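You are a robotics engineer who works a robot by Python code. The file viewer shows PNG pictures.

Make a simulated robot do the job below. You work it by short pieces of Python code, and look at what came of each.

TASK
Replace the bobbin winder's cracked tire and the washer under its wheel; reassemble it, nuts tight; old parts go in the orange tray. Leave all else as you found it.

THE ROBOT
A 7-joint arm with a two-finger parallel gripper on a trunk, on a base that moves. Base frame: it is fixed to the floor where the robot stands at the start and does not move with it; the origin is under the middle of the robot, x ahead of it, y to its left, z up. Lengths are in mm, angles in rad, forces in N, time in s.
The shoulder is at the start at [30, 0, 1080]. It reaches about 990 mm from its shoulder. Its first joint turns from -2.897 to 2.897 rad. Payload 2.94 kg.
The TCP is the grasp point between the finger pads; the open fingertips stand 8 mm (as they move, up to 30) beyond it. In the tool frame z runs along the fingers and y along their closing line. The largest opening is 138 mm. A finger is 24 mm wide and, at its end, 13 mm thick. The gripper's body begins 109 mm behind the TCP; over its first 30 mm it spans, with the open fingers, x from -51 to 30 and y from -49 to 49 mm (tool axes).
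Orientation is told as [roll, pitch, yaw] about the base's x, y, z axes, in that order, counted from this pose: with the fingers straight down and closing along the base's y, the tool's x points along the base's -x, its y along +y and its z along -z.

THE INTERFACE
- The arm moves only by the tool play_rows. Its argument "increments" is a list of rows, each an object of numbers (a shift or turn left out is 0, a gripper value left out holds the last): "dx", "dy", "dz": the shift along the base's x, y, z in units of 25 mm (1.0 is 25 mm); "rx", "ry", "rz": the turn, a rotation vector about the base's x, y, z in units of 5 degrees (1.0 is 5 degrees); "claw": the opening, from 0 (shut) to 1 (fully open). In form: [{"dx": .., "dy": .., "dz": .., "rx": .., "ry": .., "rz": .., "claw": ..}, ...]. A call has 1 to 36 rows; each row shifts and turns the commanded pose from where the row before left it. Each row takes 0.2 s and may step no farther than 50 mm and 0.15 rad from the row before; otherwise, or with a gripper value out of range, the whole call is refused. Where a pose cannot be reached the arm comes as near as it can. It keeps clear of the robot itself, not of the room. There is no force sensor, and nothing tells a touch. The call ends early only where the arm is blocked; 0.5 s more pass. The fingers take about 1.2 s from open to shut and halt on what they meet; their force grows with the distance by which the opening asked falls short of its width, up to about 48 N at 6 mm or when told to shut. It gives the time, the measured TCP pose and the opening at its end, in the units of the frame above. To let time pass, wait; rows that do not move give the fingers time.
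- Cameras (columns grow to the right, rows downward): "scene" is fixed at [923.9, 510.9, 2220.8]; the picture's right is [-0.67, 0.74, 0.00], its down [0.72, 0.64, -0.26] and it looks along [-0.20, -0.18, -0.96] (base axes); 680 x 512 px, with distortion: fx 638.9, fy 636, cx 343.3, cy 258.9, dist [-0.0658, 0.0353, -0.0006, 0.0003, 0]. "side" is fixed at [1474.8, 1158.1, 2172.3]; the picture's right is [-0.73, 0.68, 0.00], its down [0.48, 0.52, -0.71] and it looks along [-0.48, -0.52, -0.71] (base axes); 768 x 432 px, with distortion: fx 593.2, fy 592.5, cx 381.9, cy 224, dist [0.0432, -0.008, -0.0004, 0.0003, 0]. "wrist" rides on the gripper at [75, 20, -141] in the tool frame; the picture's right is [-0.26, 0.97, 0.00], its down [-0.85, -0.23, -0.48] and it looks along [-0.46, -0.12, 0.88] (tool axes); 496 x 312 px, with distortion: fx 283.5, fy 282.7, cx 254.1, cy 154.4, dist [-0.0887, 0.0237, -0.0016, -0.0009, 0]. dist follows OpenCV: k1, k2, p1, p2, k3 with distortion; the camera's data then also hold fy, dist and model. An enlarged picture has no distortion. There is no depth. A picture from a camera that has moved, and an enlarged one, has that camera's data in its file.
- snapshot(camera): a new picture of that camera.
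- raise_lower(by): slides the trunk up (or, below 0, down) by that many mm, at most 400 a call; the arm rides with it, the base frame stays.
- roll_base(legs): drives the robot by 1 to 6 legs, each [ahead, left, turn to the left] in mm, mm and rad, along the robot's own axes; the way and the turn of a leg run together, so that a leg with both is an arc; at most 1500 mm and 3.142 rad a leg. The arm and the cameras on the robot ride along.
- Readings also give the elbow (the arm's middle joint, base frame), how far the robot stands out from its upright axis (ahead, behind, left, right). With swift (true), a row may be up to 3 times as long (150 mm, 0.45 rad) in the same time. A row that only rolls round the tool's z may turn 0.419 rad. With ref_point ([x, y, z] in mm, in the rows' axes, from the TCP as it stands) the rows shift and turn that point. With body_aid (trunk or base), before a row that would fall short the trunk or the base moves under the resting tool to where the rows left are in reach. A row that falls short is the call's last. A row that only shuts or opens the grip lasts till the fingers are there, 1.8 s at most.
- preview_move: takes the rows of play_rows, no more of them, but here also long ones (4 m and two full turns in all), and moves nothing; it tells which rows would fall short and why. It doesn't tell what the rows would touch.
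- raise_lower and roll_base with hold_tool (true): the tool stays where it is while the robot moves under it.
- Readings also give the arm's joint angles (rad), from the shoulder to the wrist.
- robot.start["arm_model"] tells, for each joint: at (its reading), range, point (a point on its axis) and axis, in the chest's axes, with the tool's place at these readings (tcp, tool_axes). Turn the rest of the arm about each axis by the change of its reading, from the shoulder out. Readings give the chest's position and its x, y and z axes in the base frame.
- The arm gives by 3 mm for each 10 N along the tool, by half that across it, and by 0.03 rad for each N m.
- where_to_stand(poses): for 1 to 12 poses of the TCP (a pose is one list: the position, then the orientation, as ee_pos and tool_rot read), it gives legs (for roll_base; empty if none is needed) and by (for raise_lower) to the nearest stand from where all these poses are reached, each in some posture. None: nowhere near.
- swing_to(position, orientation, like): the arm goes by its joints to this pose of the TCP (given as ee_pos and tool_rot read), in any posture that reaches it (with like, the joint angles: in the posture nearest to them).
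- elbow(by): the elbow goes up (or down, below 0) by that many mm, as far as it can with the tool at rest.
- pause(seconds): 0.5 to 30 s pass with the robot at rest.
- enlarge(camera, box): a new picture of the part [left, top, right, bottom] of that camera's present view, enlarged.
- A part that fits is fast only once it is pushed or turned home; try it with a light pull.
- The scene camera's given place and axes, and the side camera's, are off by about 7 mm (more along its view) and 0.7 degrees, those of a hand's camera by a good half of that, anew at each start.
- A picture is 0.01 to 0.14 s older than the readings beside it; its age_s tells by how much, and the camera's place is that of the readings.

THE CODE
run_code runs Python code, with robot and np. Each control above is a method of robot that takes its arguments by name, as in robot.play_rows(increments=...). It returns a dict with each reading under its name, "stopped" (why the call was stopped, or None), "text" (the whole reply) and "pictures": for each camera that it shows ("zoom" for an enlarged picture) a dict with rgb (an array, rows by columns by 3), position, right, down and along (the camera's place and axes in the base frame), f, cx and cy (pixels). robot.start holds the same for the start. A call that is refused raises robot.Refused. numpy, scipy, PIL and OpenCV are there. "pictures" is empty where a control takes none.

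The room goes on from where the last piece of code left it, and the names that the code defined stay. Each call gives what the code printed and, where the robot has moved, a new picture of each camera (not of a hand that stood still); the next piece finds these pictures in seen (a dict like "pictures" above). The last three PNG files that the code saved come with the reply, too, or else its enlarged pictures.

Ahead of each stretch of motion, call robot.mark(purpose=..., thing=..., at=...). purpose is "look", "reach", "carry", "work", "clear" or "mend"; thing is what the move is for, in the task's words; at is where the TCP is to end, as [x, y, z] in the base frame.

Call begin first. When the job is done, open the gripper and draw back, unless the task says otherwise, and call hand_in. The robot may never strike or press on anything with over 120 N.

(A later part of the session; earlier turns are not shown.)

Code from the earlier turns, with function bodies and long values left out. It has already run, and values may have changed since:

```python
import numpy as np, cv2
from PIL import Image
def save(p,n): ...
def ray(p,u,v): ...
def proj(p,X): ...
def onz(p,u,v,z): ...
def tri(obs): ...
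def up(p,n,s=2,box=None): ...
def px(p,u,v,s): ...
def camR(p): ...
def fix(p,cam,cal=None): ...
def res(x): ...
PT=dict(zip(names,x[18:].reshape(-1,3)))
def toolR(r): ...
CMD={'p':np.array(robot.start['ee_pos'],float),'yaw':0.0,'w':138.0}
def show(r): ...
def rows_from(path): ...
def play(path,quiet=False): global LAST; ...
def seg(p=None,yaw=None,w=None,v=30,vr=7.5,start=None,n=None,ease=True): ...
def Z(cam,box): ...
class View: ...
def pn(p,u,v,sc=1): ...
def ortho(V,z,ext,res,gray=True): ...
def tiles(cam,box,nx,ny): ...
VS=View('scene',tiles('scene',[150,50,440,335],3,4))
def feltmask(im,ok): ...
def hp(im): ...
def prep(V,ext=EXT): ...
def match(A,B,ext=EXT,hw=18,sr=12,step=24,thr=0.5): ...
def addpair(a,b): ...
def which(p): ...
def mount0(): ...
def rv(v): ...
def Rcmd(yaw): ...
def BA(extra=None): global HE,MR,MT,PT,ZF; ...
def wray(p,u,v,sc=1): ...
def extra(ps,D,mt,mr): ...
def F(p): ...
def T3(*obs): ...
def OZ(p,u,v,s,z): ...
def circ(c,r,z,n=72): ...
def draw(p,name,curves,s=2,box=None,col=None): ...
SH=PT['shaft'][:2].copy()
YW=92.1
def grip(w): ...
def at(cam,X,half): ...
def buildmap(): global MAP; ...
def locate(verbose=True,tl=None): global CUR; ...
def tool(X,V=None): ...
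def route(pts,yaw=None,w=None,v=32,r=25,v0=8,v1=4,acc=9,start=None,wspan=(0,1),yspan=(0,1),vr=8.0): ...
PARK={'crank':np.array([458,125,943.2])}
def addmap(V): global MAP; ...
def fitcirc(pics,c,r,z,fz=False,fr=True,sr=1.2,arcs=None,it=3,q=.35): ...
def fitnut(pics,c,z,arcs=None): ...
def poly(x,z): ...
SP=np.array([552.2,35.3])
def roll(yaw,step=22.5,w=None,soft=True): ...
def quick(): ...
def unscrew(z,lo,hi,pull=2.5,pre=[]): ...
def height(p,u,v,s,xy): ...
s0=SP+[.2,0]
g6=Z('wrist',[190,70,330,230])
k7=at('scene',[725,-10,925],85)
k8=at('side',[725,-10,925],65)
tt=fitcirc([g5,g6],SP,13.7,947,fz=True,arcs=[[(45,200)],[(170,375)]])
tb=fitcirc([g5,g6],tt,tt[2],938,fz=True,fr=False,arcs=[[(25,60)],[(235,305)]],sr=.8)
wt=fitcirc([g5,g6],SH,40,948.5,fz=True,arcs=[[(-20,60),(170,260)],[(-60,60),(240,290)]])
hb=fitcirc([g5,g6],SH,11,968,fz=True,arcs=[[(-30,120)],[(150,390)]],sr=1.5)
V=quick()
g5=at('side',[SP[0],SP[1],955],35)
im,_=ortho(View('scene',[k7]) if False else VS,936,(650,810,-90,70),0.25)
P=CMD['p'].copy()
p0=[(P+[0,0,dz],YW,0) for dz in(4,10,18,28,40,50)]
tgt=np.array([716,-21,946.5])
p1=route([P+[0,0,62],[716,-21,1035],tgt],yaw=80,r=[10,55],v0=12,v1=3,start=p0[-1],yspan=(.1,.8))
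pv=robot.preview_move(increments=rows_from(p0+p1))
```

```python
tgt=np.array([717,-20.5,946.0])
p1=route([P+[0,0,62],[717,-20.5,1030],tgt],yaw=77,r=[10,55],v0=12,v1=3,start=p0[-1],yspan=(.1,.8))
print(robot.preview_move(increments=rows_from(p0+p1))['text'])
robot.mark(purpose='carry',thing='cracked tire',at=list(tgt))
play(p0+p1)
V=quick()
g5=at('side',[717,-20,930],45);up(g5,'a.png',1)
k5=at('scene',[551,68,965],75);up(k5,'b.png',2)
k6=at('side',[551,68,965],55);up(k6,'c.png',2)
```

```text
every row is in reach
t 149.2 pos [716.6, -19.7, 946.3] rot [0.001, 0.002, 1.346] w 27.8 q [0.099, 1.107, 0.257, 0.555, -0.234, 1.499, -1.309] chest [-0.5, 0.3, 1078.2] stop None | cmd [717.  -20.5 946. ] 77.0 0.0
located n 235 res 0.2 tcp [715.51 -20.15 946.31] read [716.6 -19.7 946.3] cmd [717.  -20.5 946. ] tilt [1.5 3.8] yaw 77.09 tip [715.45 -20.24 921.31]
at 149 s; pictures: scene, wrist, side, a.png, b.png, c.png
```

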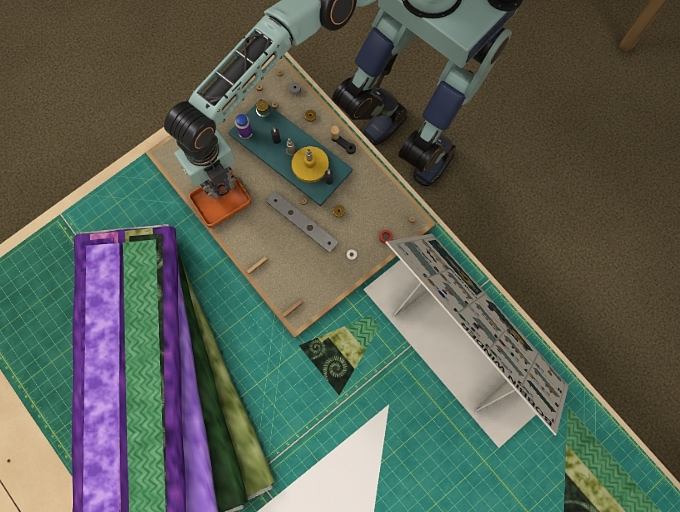

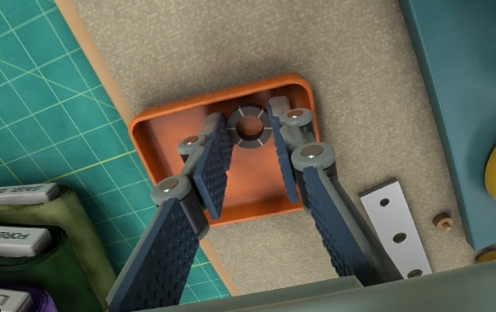

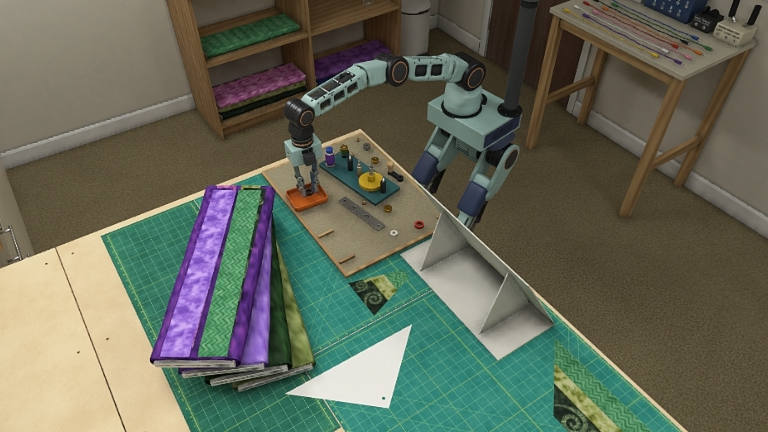

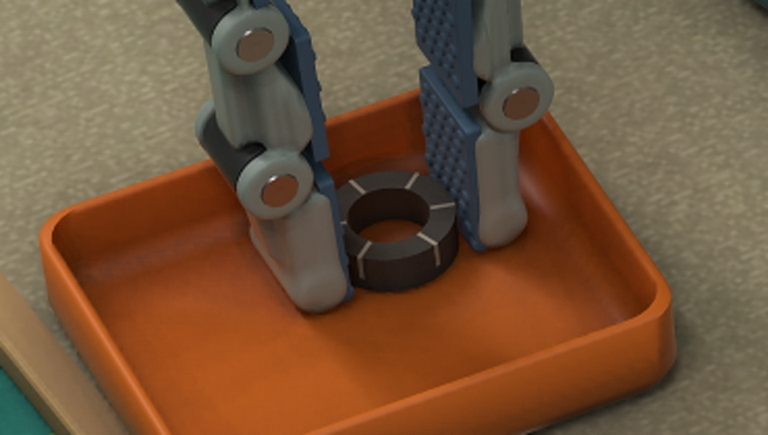

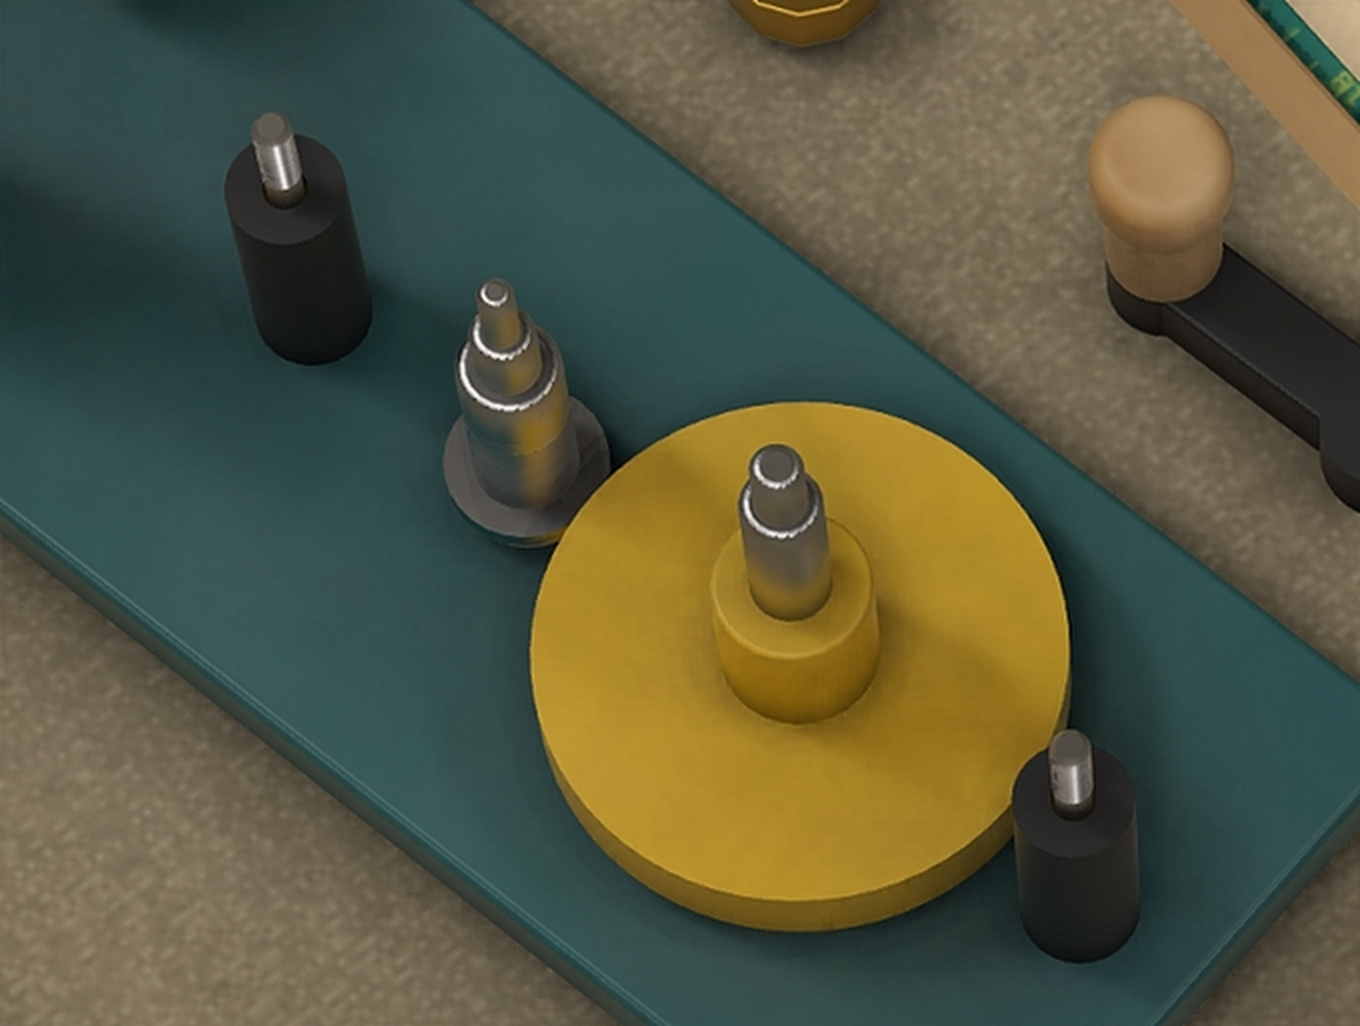

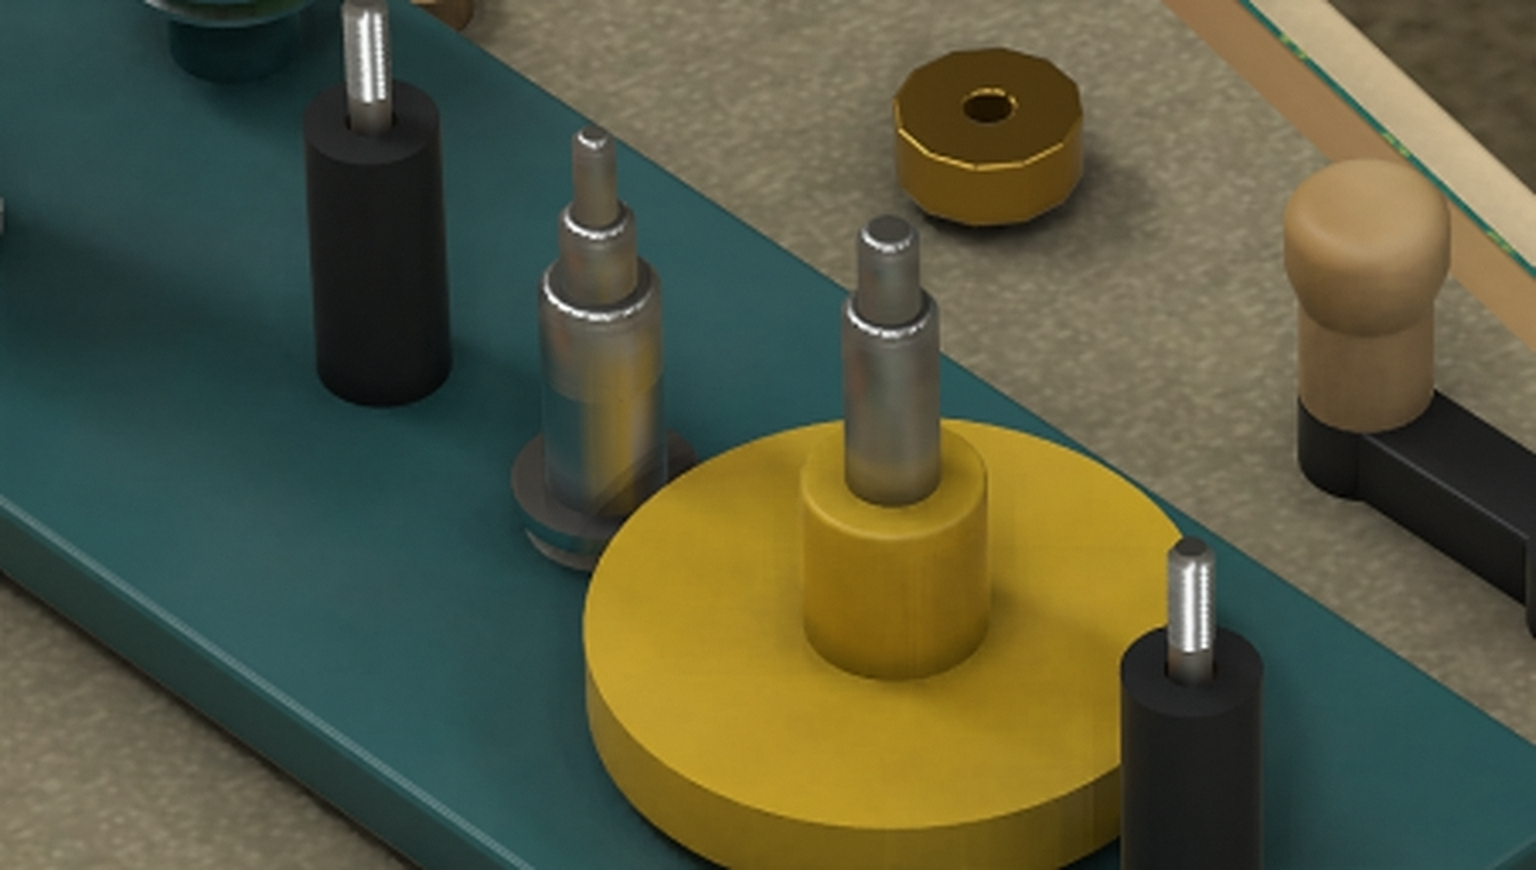

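```python
robot.mark(purpose='clear',thing='cracked tire',at=[717,-20.5,975])
grip(36)
WH=np.array([550.25,89.5])
robot.mark(purpose='reach',thing='wheel',at=[WH[0],WH[1],979])
w0=WH+[.4,-.2]
play(route([[717,-20.5,1050],[w0[0],w0[1],1055],[w0[0],w0[1],979]],w=38,yaw=YW,r=[70,22],yspan=(.15,.65),wspan=(.2,.6)))
V=locate()
g5=at('side',[WH[0],WH[1],970],40);up(g5,'a.png',1)
g6=Z('wrist',[160,50,350,230]);g6['V']=V;up(g6,'b.png',2)
wt=fitcirc([g5,g6],WH,40,948,fz=True,arcs=[[(-20,60),(170,230)],[(215,320)]])
print(T3((k5,776,464,2),(k6,888,229,2)))
```

```text
t 149.8 pos [716.5, -19.7, 946.7] rot [0.001, 0.002, 1.346] w 35.6 q [0.099, 1.105, 0.257, 0.557, -0.232, 1.497, -1.309] chest [-0.5, 0.3, 1078.2] stop None | cmd [717.  -20.5 946. ] 77.0 36
t 153.3 pos [549.0, 88.6, 979.9] rot [-0.001, -0.003, 1.605] w 36.5 q [0.112, 0.52, 0.393, 1.55, -0.211, 1.114, -1.278] chest [-0.5, 0.3, 1078.0] stop None | cmd [550.65  89.3  979.  ] 92.1 38.0
located n 465 res 0.21 tcp [549.35  89.92 979.6 ] read [549.   88.6 979.9] cmd [550.65  89.3  979.  ] tilt [-0.1 -0.8] yaw 91.93 tip [549.35  89.94 954.6 ]
circle [550.3   89.68  39.92 948.02] n 66 med 0.042
(array([ 550.17,   89.46, 1011.71]), array([0.02, 0.02]))
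at 153 s; pictures: scene, wrist, side, a.png, b.png
```

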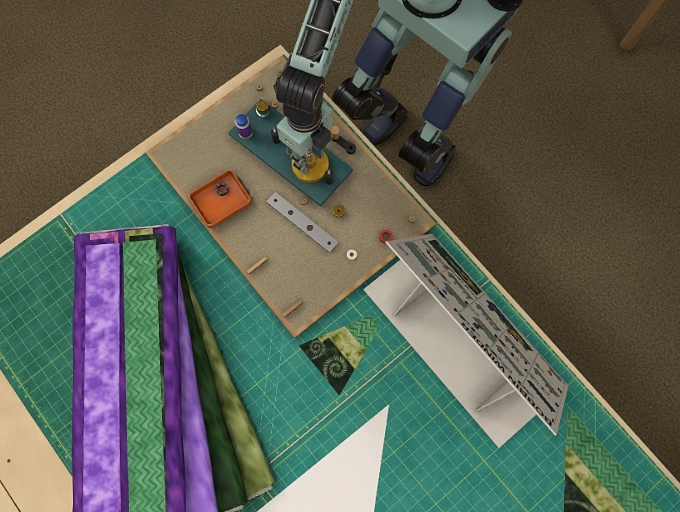

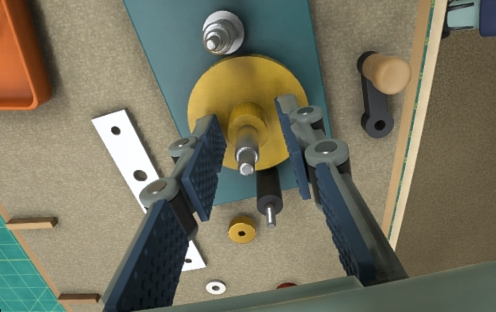

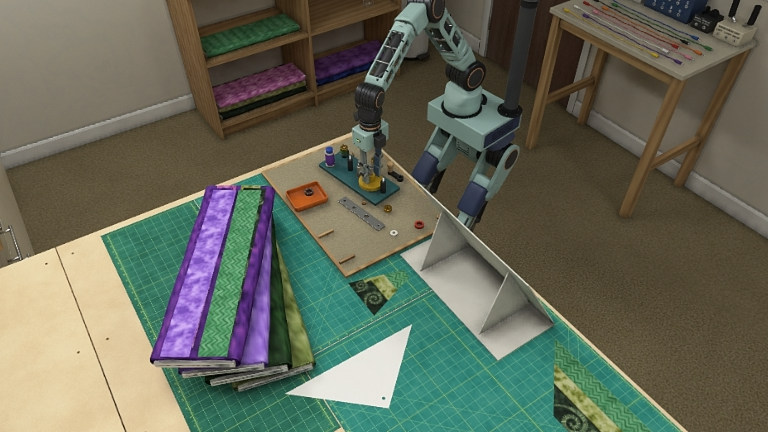

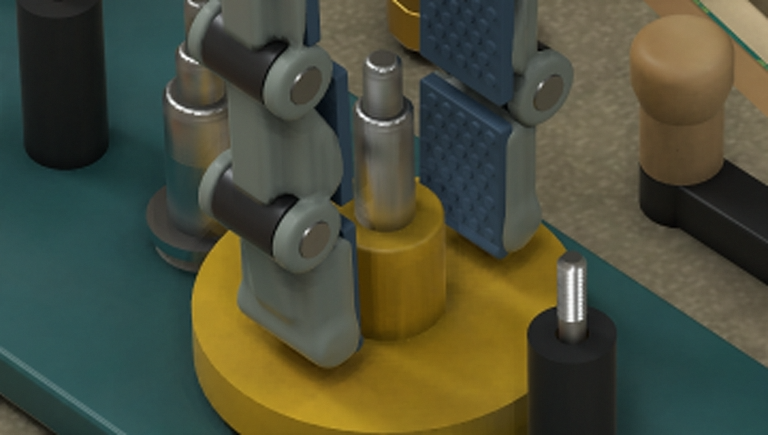

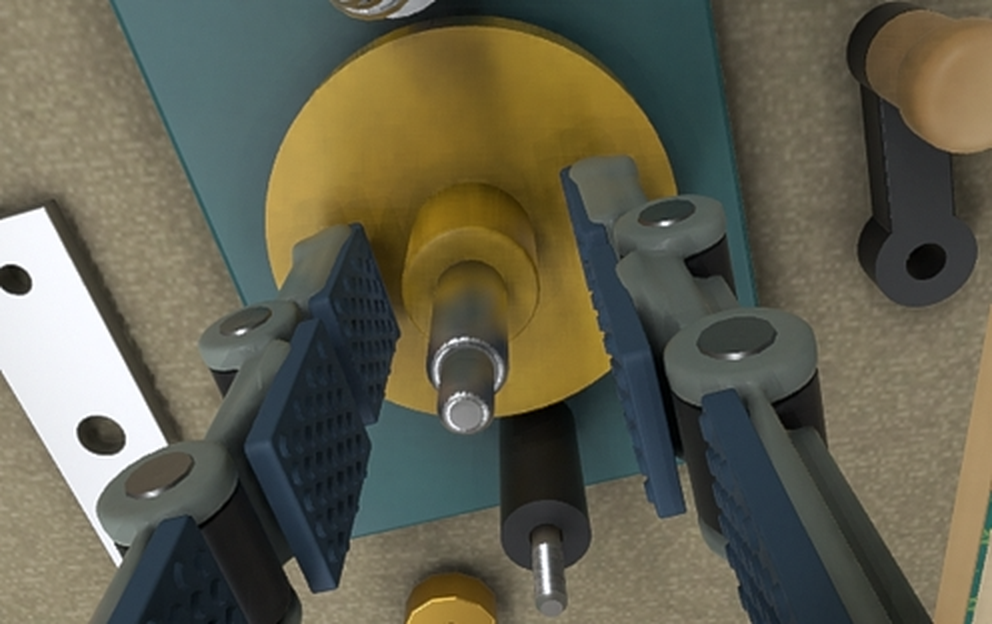

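```python
play([(CMD['p']+[.7,-.2,0],YW,32),(CMD['p']+[.7,-.2,0],YW,0)])
Vw0=quick()
gw0=Z('wrist',[160,50,350,230]);gw0['V']=Vw0
robot.mark(purpose='carry',thing='wheel',at=[500,235,958])
P=CMD['p'].copy()
play([(P+[-.3*min(1,dz/8),0,dz],YW,0) for dz in(1.5,4,8,13,19,27,37,48,58,65)])
Vw1=quick()
g5=at('side',[WH[0],WH[1],970],55);up(g5,'a.png',2)
gw1=Z('wrist',[160,50,350,230]);gw1['V']=Vw1;up(gw1,'b.png',1)
```

```text
t 154.4 pos [550.9, 89.6, 979.6] rot [-0.001, -0.001, 1.607] w 24.0 q [0.112, 0.522, 0.391, 1.546, -0.213, 1.115, -1.278] chest [-0.4, 0.3, 1078.0] stop None | cmd [551.35  89.1  979.  ] 92.1 0
located n 502 res 0.31 tcp [550.45  89.53 979.71] read [550.9  89.6 979.6] cmd [551.35  89.1  979.  ] tilt [-1.1 -0.2] yaw 91.94 tip [550.48  89.53 954.71]
t 156.9 pos [550.1, 89.1, 1044.3] rot [0.001, -0.003, 1.607] w 24.0 q [0.117, 0.468, 0.405, 1.438, -0.185, 1.274, -1.302] chest [-0.4, 0.3, 1078.0] stop None | cmd [ 551.05   89.1  1044.  ] 92.1 0
located n 602 res 0.39 tcp [ 550.4    89.13 1043.96] read [ 550.1   89.1 1044.3] cmd [ 551.05   89.1  1044.  ] tilt [ 0.1 -0.4] yaw 91.97 tip [ 550.4    89.14 1018.96]
at 157 s; pictures: scene, wrist, side, a.png, b.png
```

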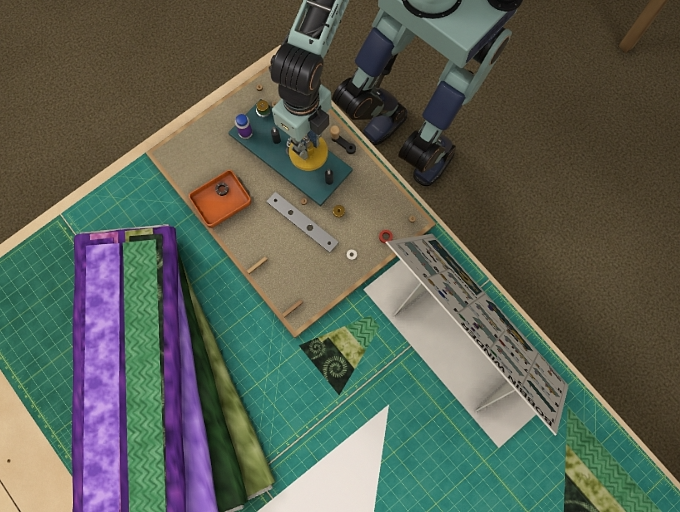

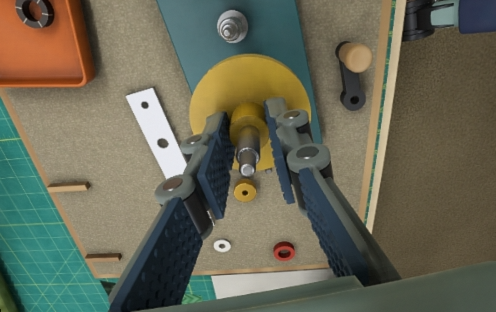

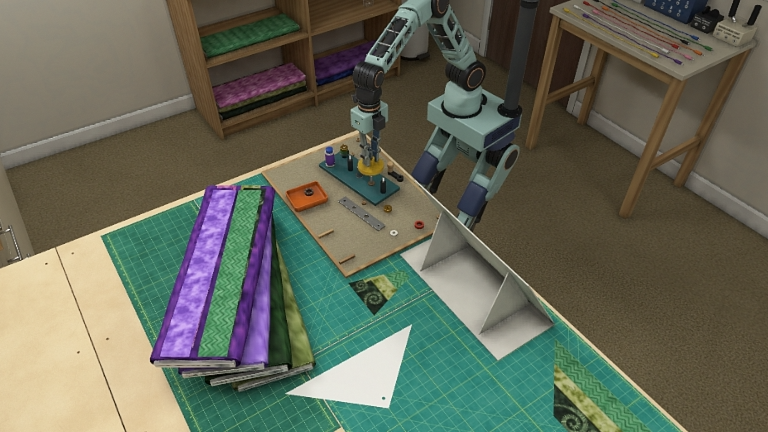

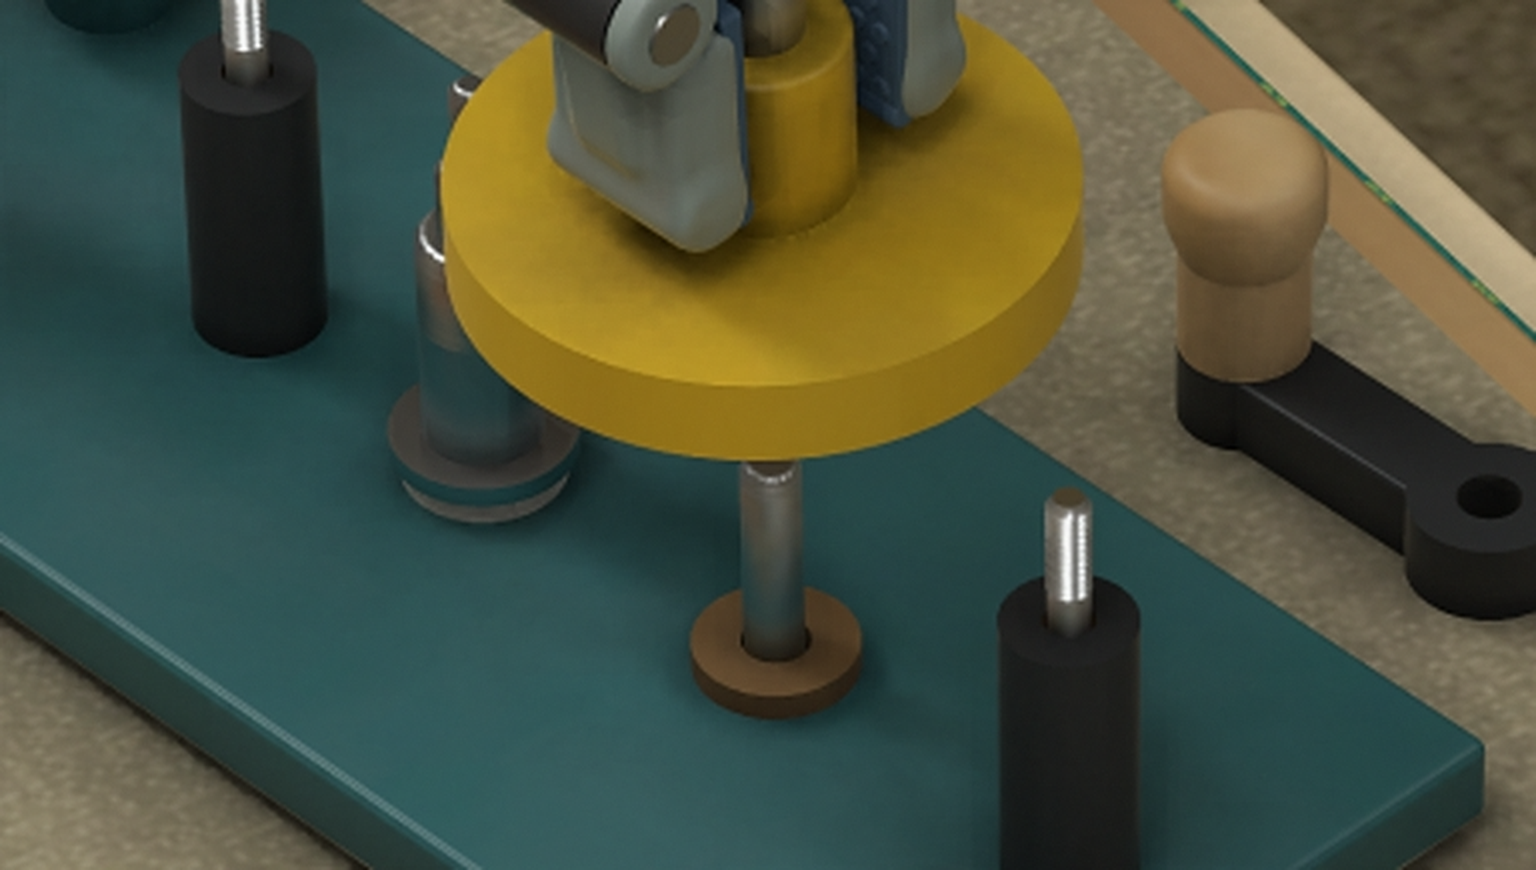

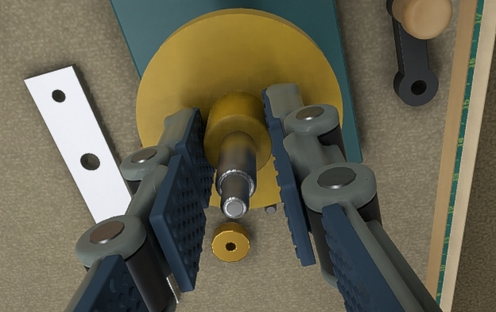

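```python
wo=fitcirc([g5],WH,10.8,936.2,arcs=[[(-60,150)]]);wo2=fitcirc([g5],wo,wo[2],932.2,arcs=[[(-20,120)]],fr=False)
PARK['wheel']=np.array([502,232,959.8])
play(route([[502,232,1044],[502,232,961.5]],r=40,v=26,v1=3))
V=quick()
k5=at('scene',[550,89,945],35);up(k5,'a.png',2)
k6=at('side',[550,89,945],30);up(k6,'b.png',2)
g5=at('side',[502,232,935],55);up(g5,'c.png',1)
```

```text
circle [550.2   89.73  10.93 936.2 ] n 70 med 0.039
circle [550.18  89.72  10.93 932.2 ] n 47 med 0.068
t 159.5 pos [501.4, 231.8, 962.1] rot [-0.001, -0.001, 1.607] w 24.0 q [-0.147, 0.543, 0.429, 1.58, -0.246, 1.073, -0.965] chest [-0.3, 0.4, 1078.0] stop None | cmd [502.  232.  961.5] 92.1 0.0
located n 250 res 0.21 tcp [502.03 231.7  961.68] read [501.4 231.8 962.1] cmd [502.  232.  961.5] tilt [-0.1  0.5] yaw 91.94 tip [502.03 231.69 936.68]
at 160 s; pictures: scene, wrist, side, a.png, b.png, c.png
```

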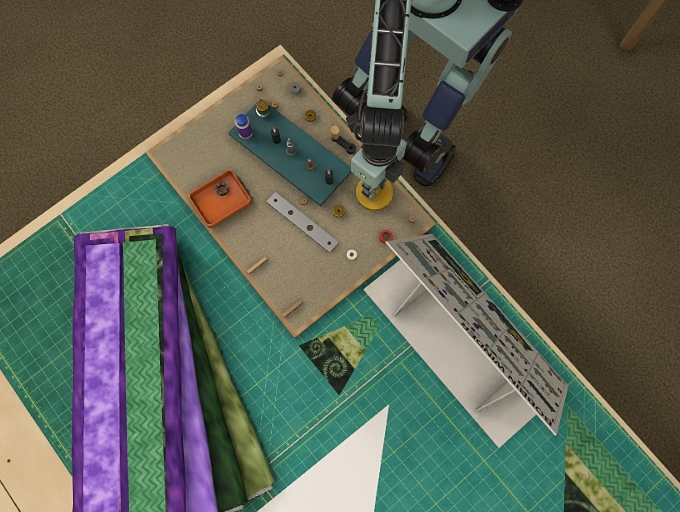

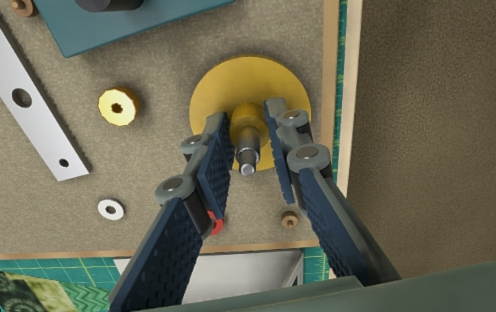

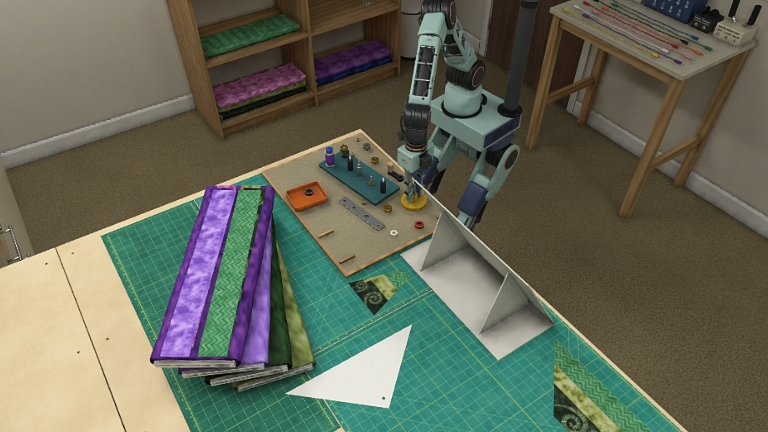

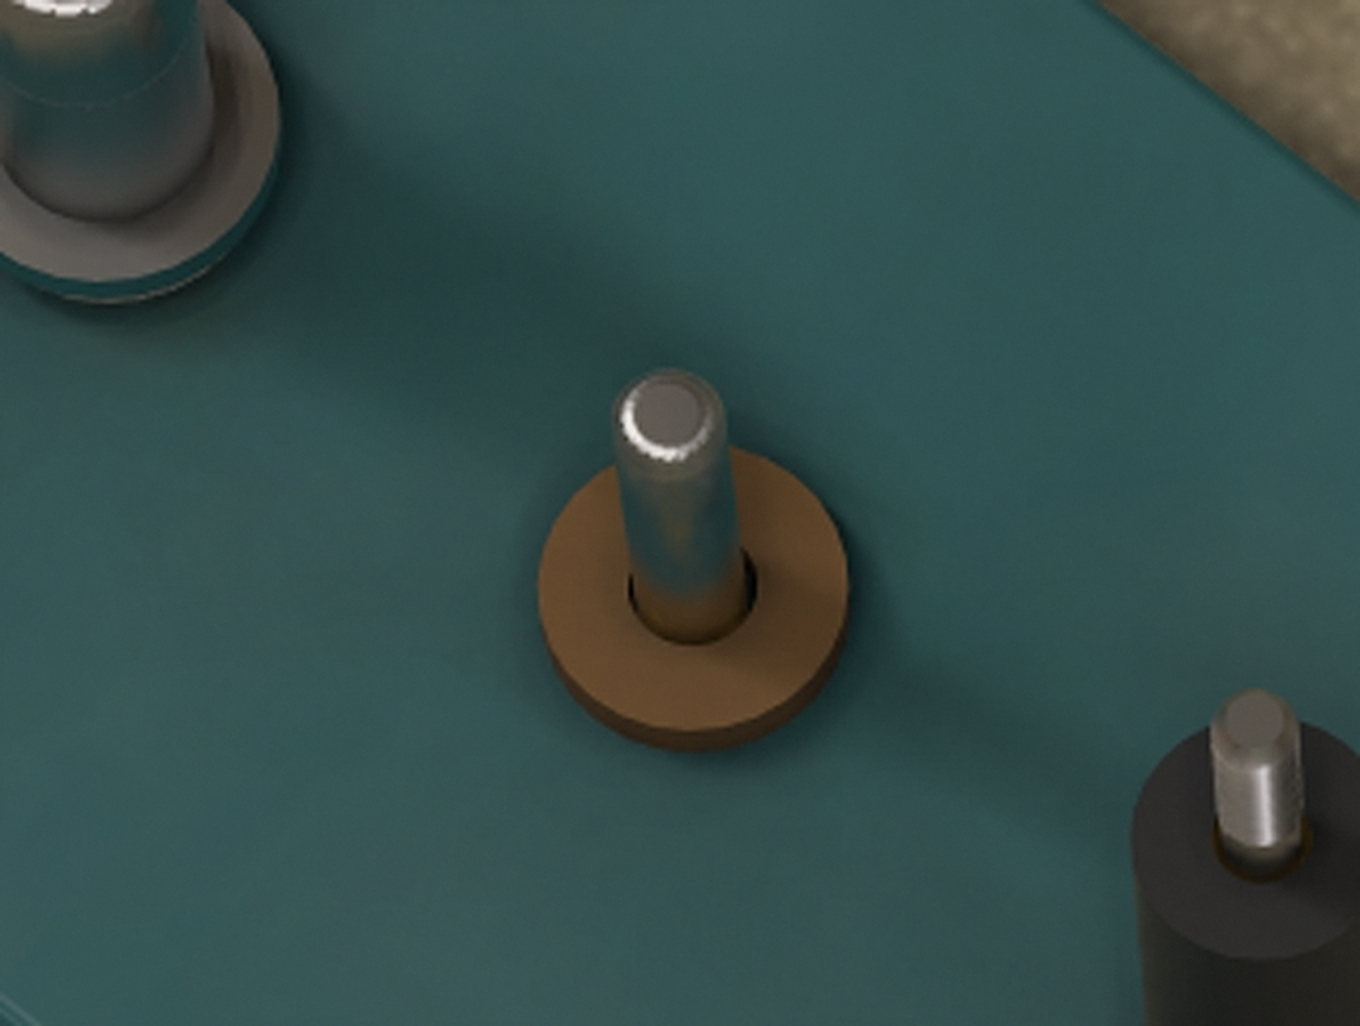

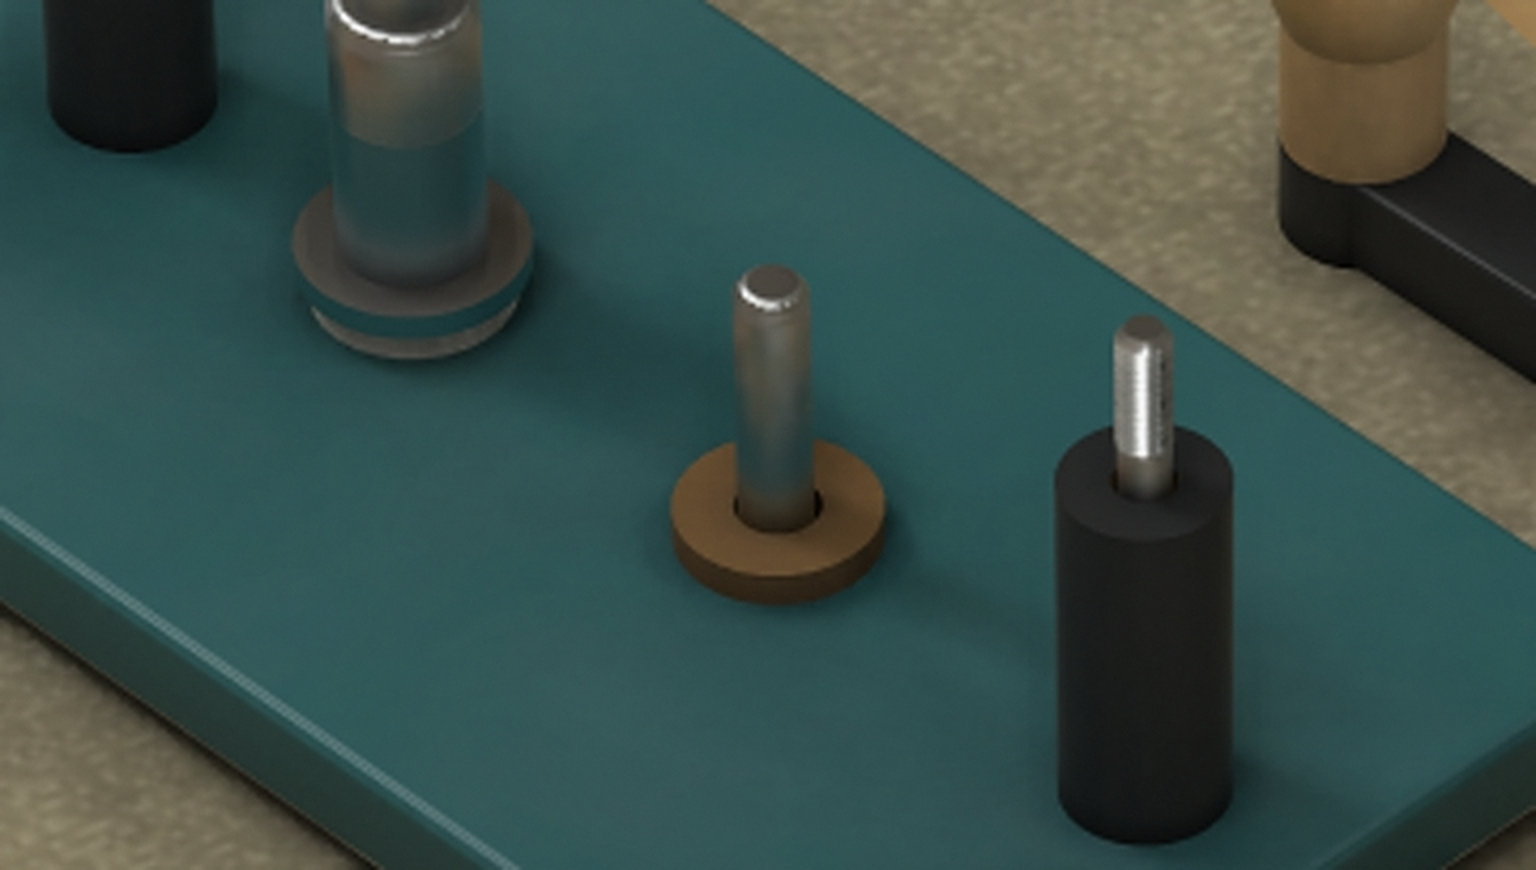

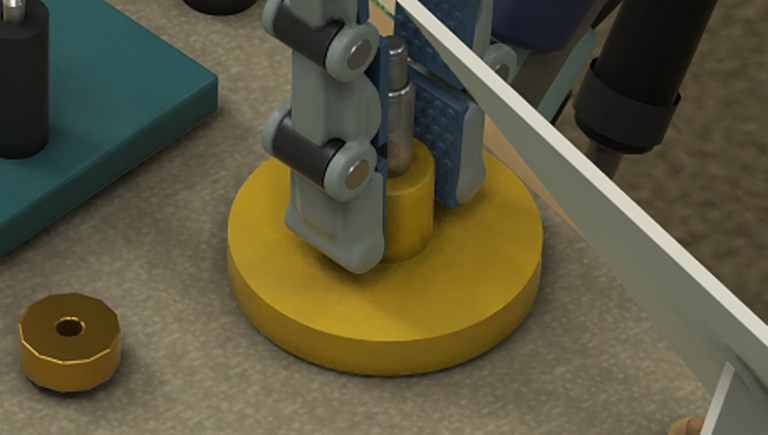

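```python
pin=T3((k5,668,412,2),(k6,771,279,2));print(pin)
wo=fitcirc([k5,k6],WH,10.9,936.2,fz=True,arcs=[[(-100,170)],[(-100,170)]]);wo2=fitcirc([k5,k6],wo,wo[2],932.2,fz=True,arcs=[[(-20,120)],[(-20,120)]],fr=False,sr=.6)
play([(np.array([502,232,959.7]),YW,0)],quiet=True)
robot.mark(purpose='clear',thing='wheel',at=[502,232,1025])
grip(38)
robot.mark(purpose='reach',thing='old washer',at=[550.2,89.7,957.4])
play(route([[502,232,1042],[550.7,89.4,1042],[550.7,89.4,959.5]],w=34,r=[22,25],v1=3))
V=locate()
g5=at('side',[550,89,945],25);up(g5,'a.png',2)
g6=Z('wrist',[200,85,310,165]);g6['V']=V;up(g6,'b.png',2)
```

```text
(array([550.51,  89.83, 966.65]), array([0.03, 0.03]))
circle [550.12  89.61  10.93 936.03] n 180 med 0.036
circle [550.11  89.62  10.93 932.04] n 94 med 0.034
t 160.8 pos [503.2, 232.2, 960.9] rot [-0.001, -0.003, 1.607] w 38.5 q [-0.147, 0.545, 0.429, 1.58, -0.246, 1.072, -0.965] chest [-0.5, 0.3, 1078.0] stop None | cmd [502.  232.  959.7] 92.1 38
t 164.2 pos [550.3, 89.2, 959.4] rot [-0.001, -0.005, 1.607] w 33.6 q [0.105, 0.541, 0.377, 1.574, -0.215, 1.066, -1.279] chest [-0.5, 0.3, 1078.0] stop None | cmd [550.7  89.4 959.5] 92.1 34.0
located n 336 res 0.26 tcp [550.22  88.74 959.83] read [550.3  89.2 959.4] cmd [550.7  89.4 959.5] tilt [-1.4 -3.8] yaw 91.99 tip [550.26  88.84 934.83]
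at 164 s; pictures: scene, wrist, side, a.png, b.png
```

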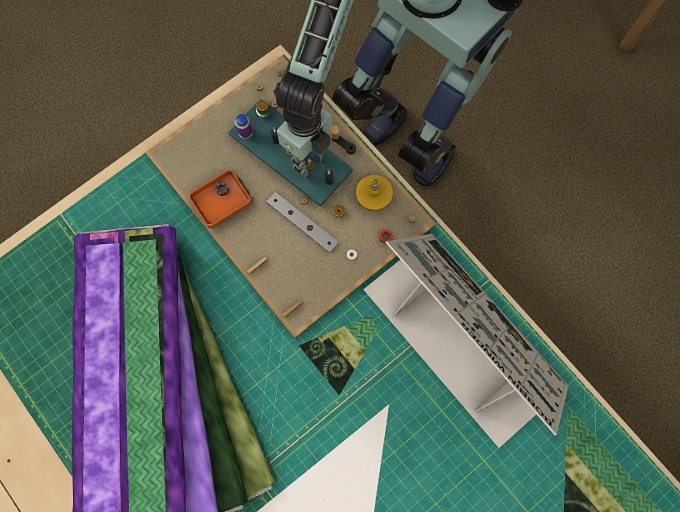

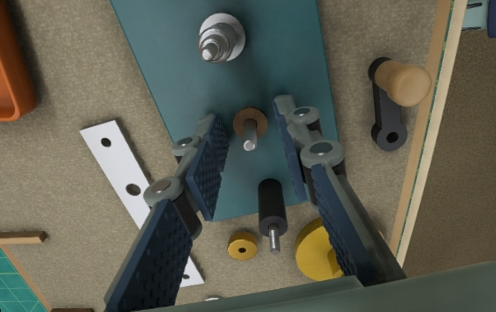

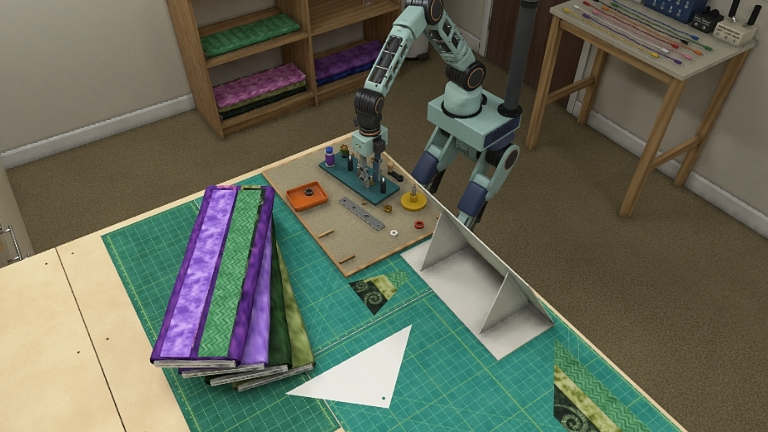

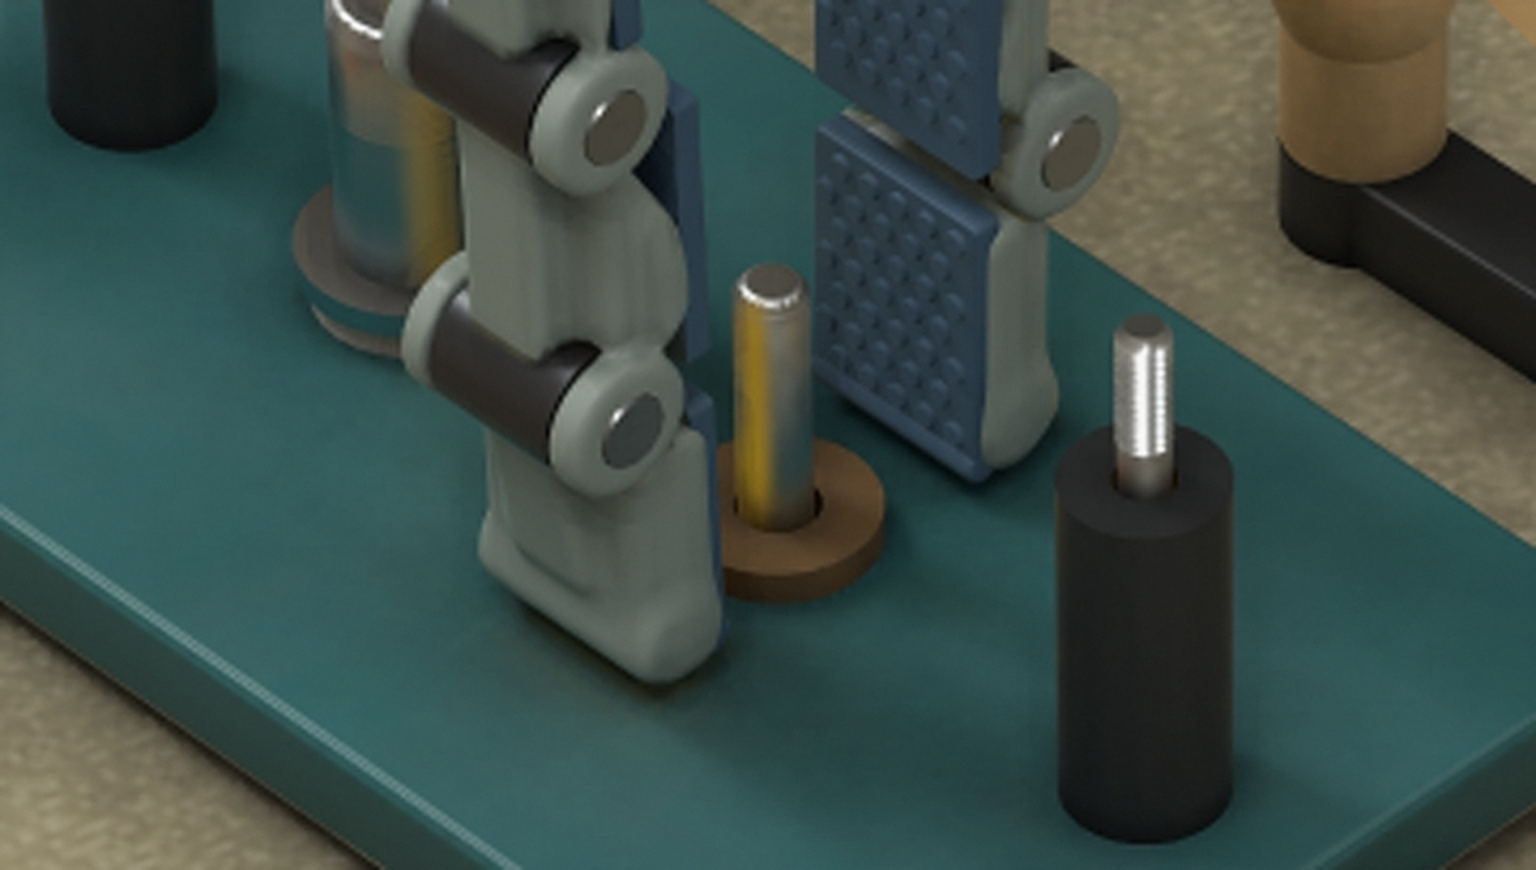

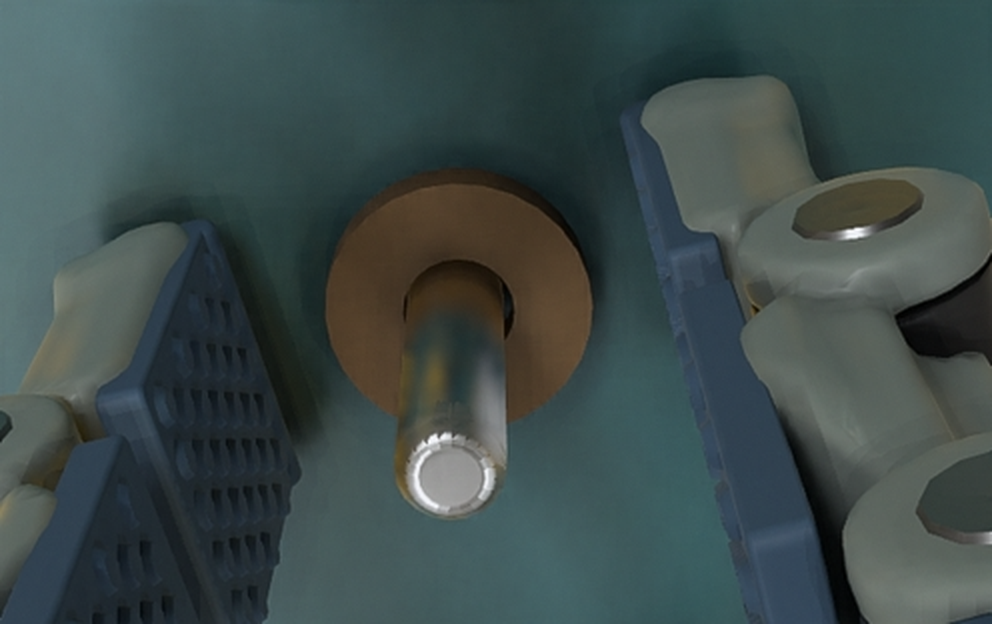

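```python
print('pin',T3((g6,450,479,2),(g5,771,279,2)));print('washer',fitcirc([g5,g6],WH,10.9,936,fz=True,arcs=[[(20,200)],[(150,400)]]))
play([(CMD['p']+[0,.8,-2.4],YW,34)],quiet=True)
grip(0)
V=quick()
g5=at('side',[550,89,945],25);up(g5,'a.png',1)
g6=Z('wrist',[200,85,310,165]);g6['V']=V;up(g6,'b.png',1)
robot.mark(purpose='carry',thing='old washer',at=[723,15,945])
P=CMD['p'].copy()
play([(P+[0,0,dz],YW,0) for dz in(1.5,4,8,14,22,31,40)])
V=quick()
g7=Z('wrist',[200,85,310,165]);g7['V']=V;up(g7,'c.png',1)
```

```text
pin (array([550.33,  89.73, 966.34]), array([0.05, 0.05]))
circle [550.03  89.69  10.92 936.05] n 141 med 0.037
washer [550.02615072  89.6896563   10.92318655 936.04857657]
t 165.5 pos [550.4, 89.5, 958.1] rot [-0.001, -0.005, 1.607] w 22.0 q [0.103, 0.543, 0.377, 1.58, -0.215, 1.059, -1.276] chest [-0.5, 0.3, 1078.0] stop None | cmd [550.7  90.2 957.1] 92.1 0
located n 356 res 0.32 tcp [549.62  89.54 957.88] read [550.4  89.5 958.1] cmd [550.7  90.2 957.1] tilt [-1.6 -3.3] yaw 91.99 tip [549.66  89.62 932.88]
t 167.4 pos [551.7, 89.3, 998.5] rot [-0.001, -0.005, 1.607] w 22.0 q [0.108, 0.501, 0.387, 1.522, -0.195, 1.155, -1.292] chest [-0.4, 0.3, 1078.0] stop None | cmd [550.7  90.2 997.1] 92.1 0
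located n 534 res 0.34 tcp [549.97  90.15 997.64] read [551.7  89.3 998.5] cmd [550.7  90.2 997.1] tilt [-1.6 -3.5] yaw 92.01 tip [550.01  90.24 972.64]
at 167 s; pictures: scene, wrist, side, a.png, b.png, c.png
```

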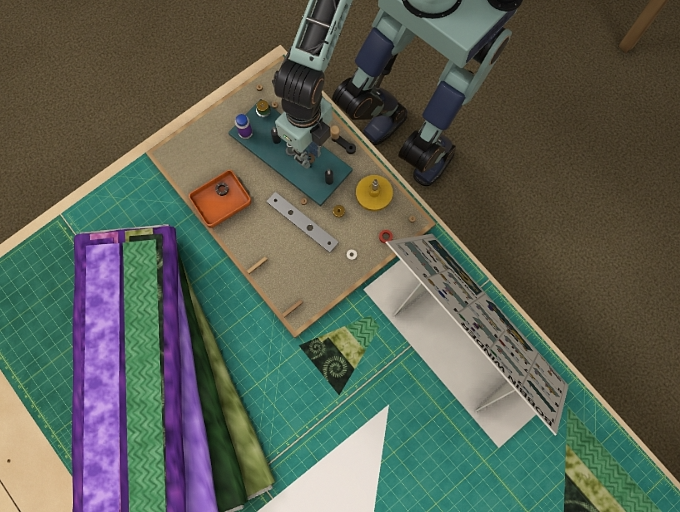

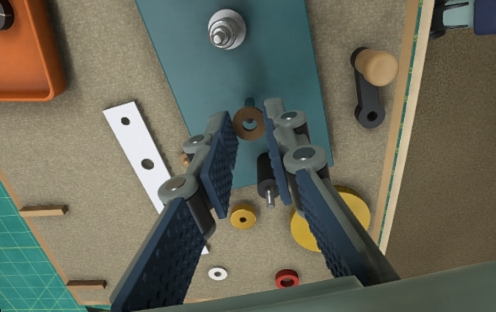

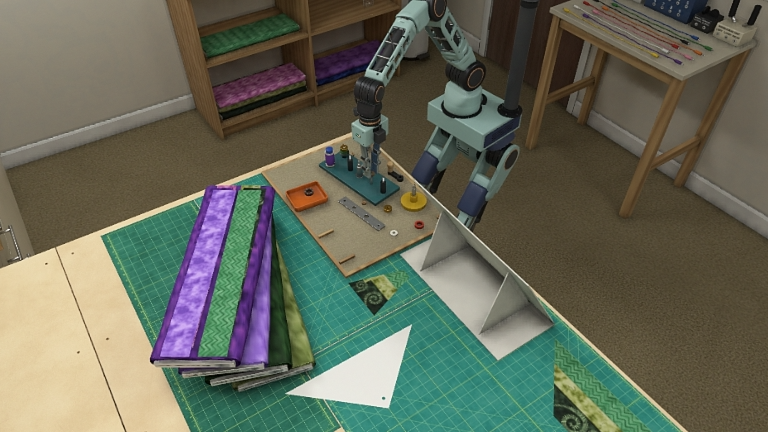

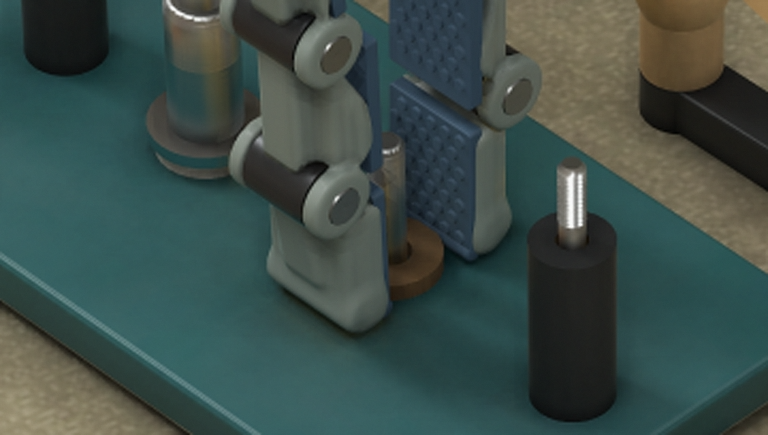

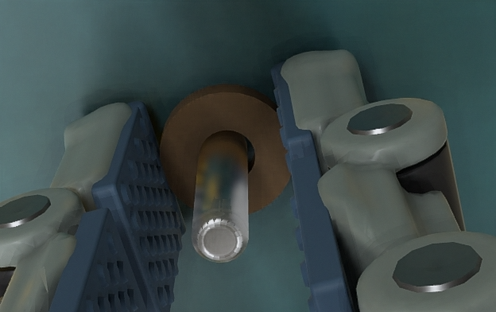

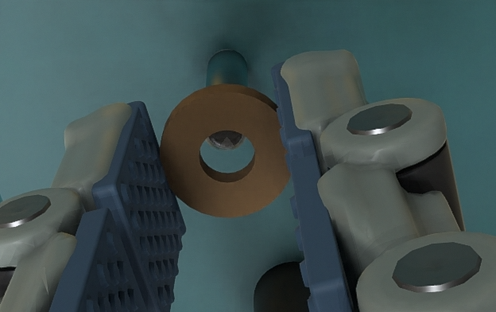

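```python
P=CMD['p'].copy()
path=route([P+[0,0,8],[724,14.5,1000],[724,14.5,945.3]],yaw=77,r=[7,40],v1=3,yspan=(.2,.8))
print(robot.preview_move(increments=rows_from(path))['text'])
play(path)
V=quick()
g5=at('side',[720,0,930],45);up(g5,'a.png',1)
k5=at('scene',[600,295,920],50);up(k5,'b.png',1)
k6=at('side',[600,295,920],40);up(k6,'c.png',1)
nw=fitcirc([k5,k6],PT['washer'],10.9,920.2,fz=True,arcs=[[(130,310)],[(130,310)]]);nh=fitcirc([k5,k6],nw,4.5,nw[3],sr=.7)
nt=fitcirc([k5,k6],PT['tire'],8.3,925.2,fz=True,sr=.8)
```

```text
every row is in reach
t 170.0 pos [723.7, 14.3, 945.3] rot [-0.001, 0.004, 1.345] w 22.0 q [0.038, 1.159, 0.269, 0.45, -0.251, 1.546, -1.267] chest [-0.6, 0.2, 1078.0] stop None | cmd [724.   14.5 945.3] 77.0 0.0
located n 179 res 0.17 tcp [722.49  14.31 945.83] read [723.7  14.3 945.3] cmd [724.   14.5 945.3] tilt [-1.9  4.6] yaw 77.13 tip [722.51  14.19 920.83]
circle [637.54 287.23  10.93 920.19] n 120 med 0.038
circle [637.54 287.22   4.53 920.19] n 240 med 0.042
circle [560.1  315.21   8.51 925.15] n 240 med 0.05
at 170 s; pictures: scene, wrist, side, a.png, b.png, c.png
```

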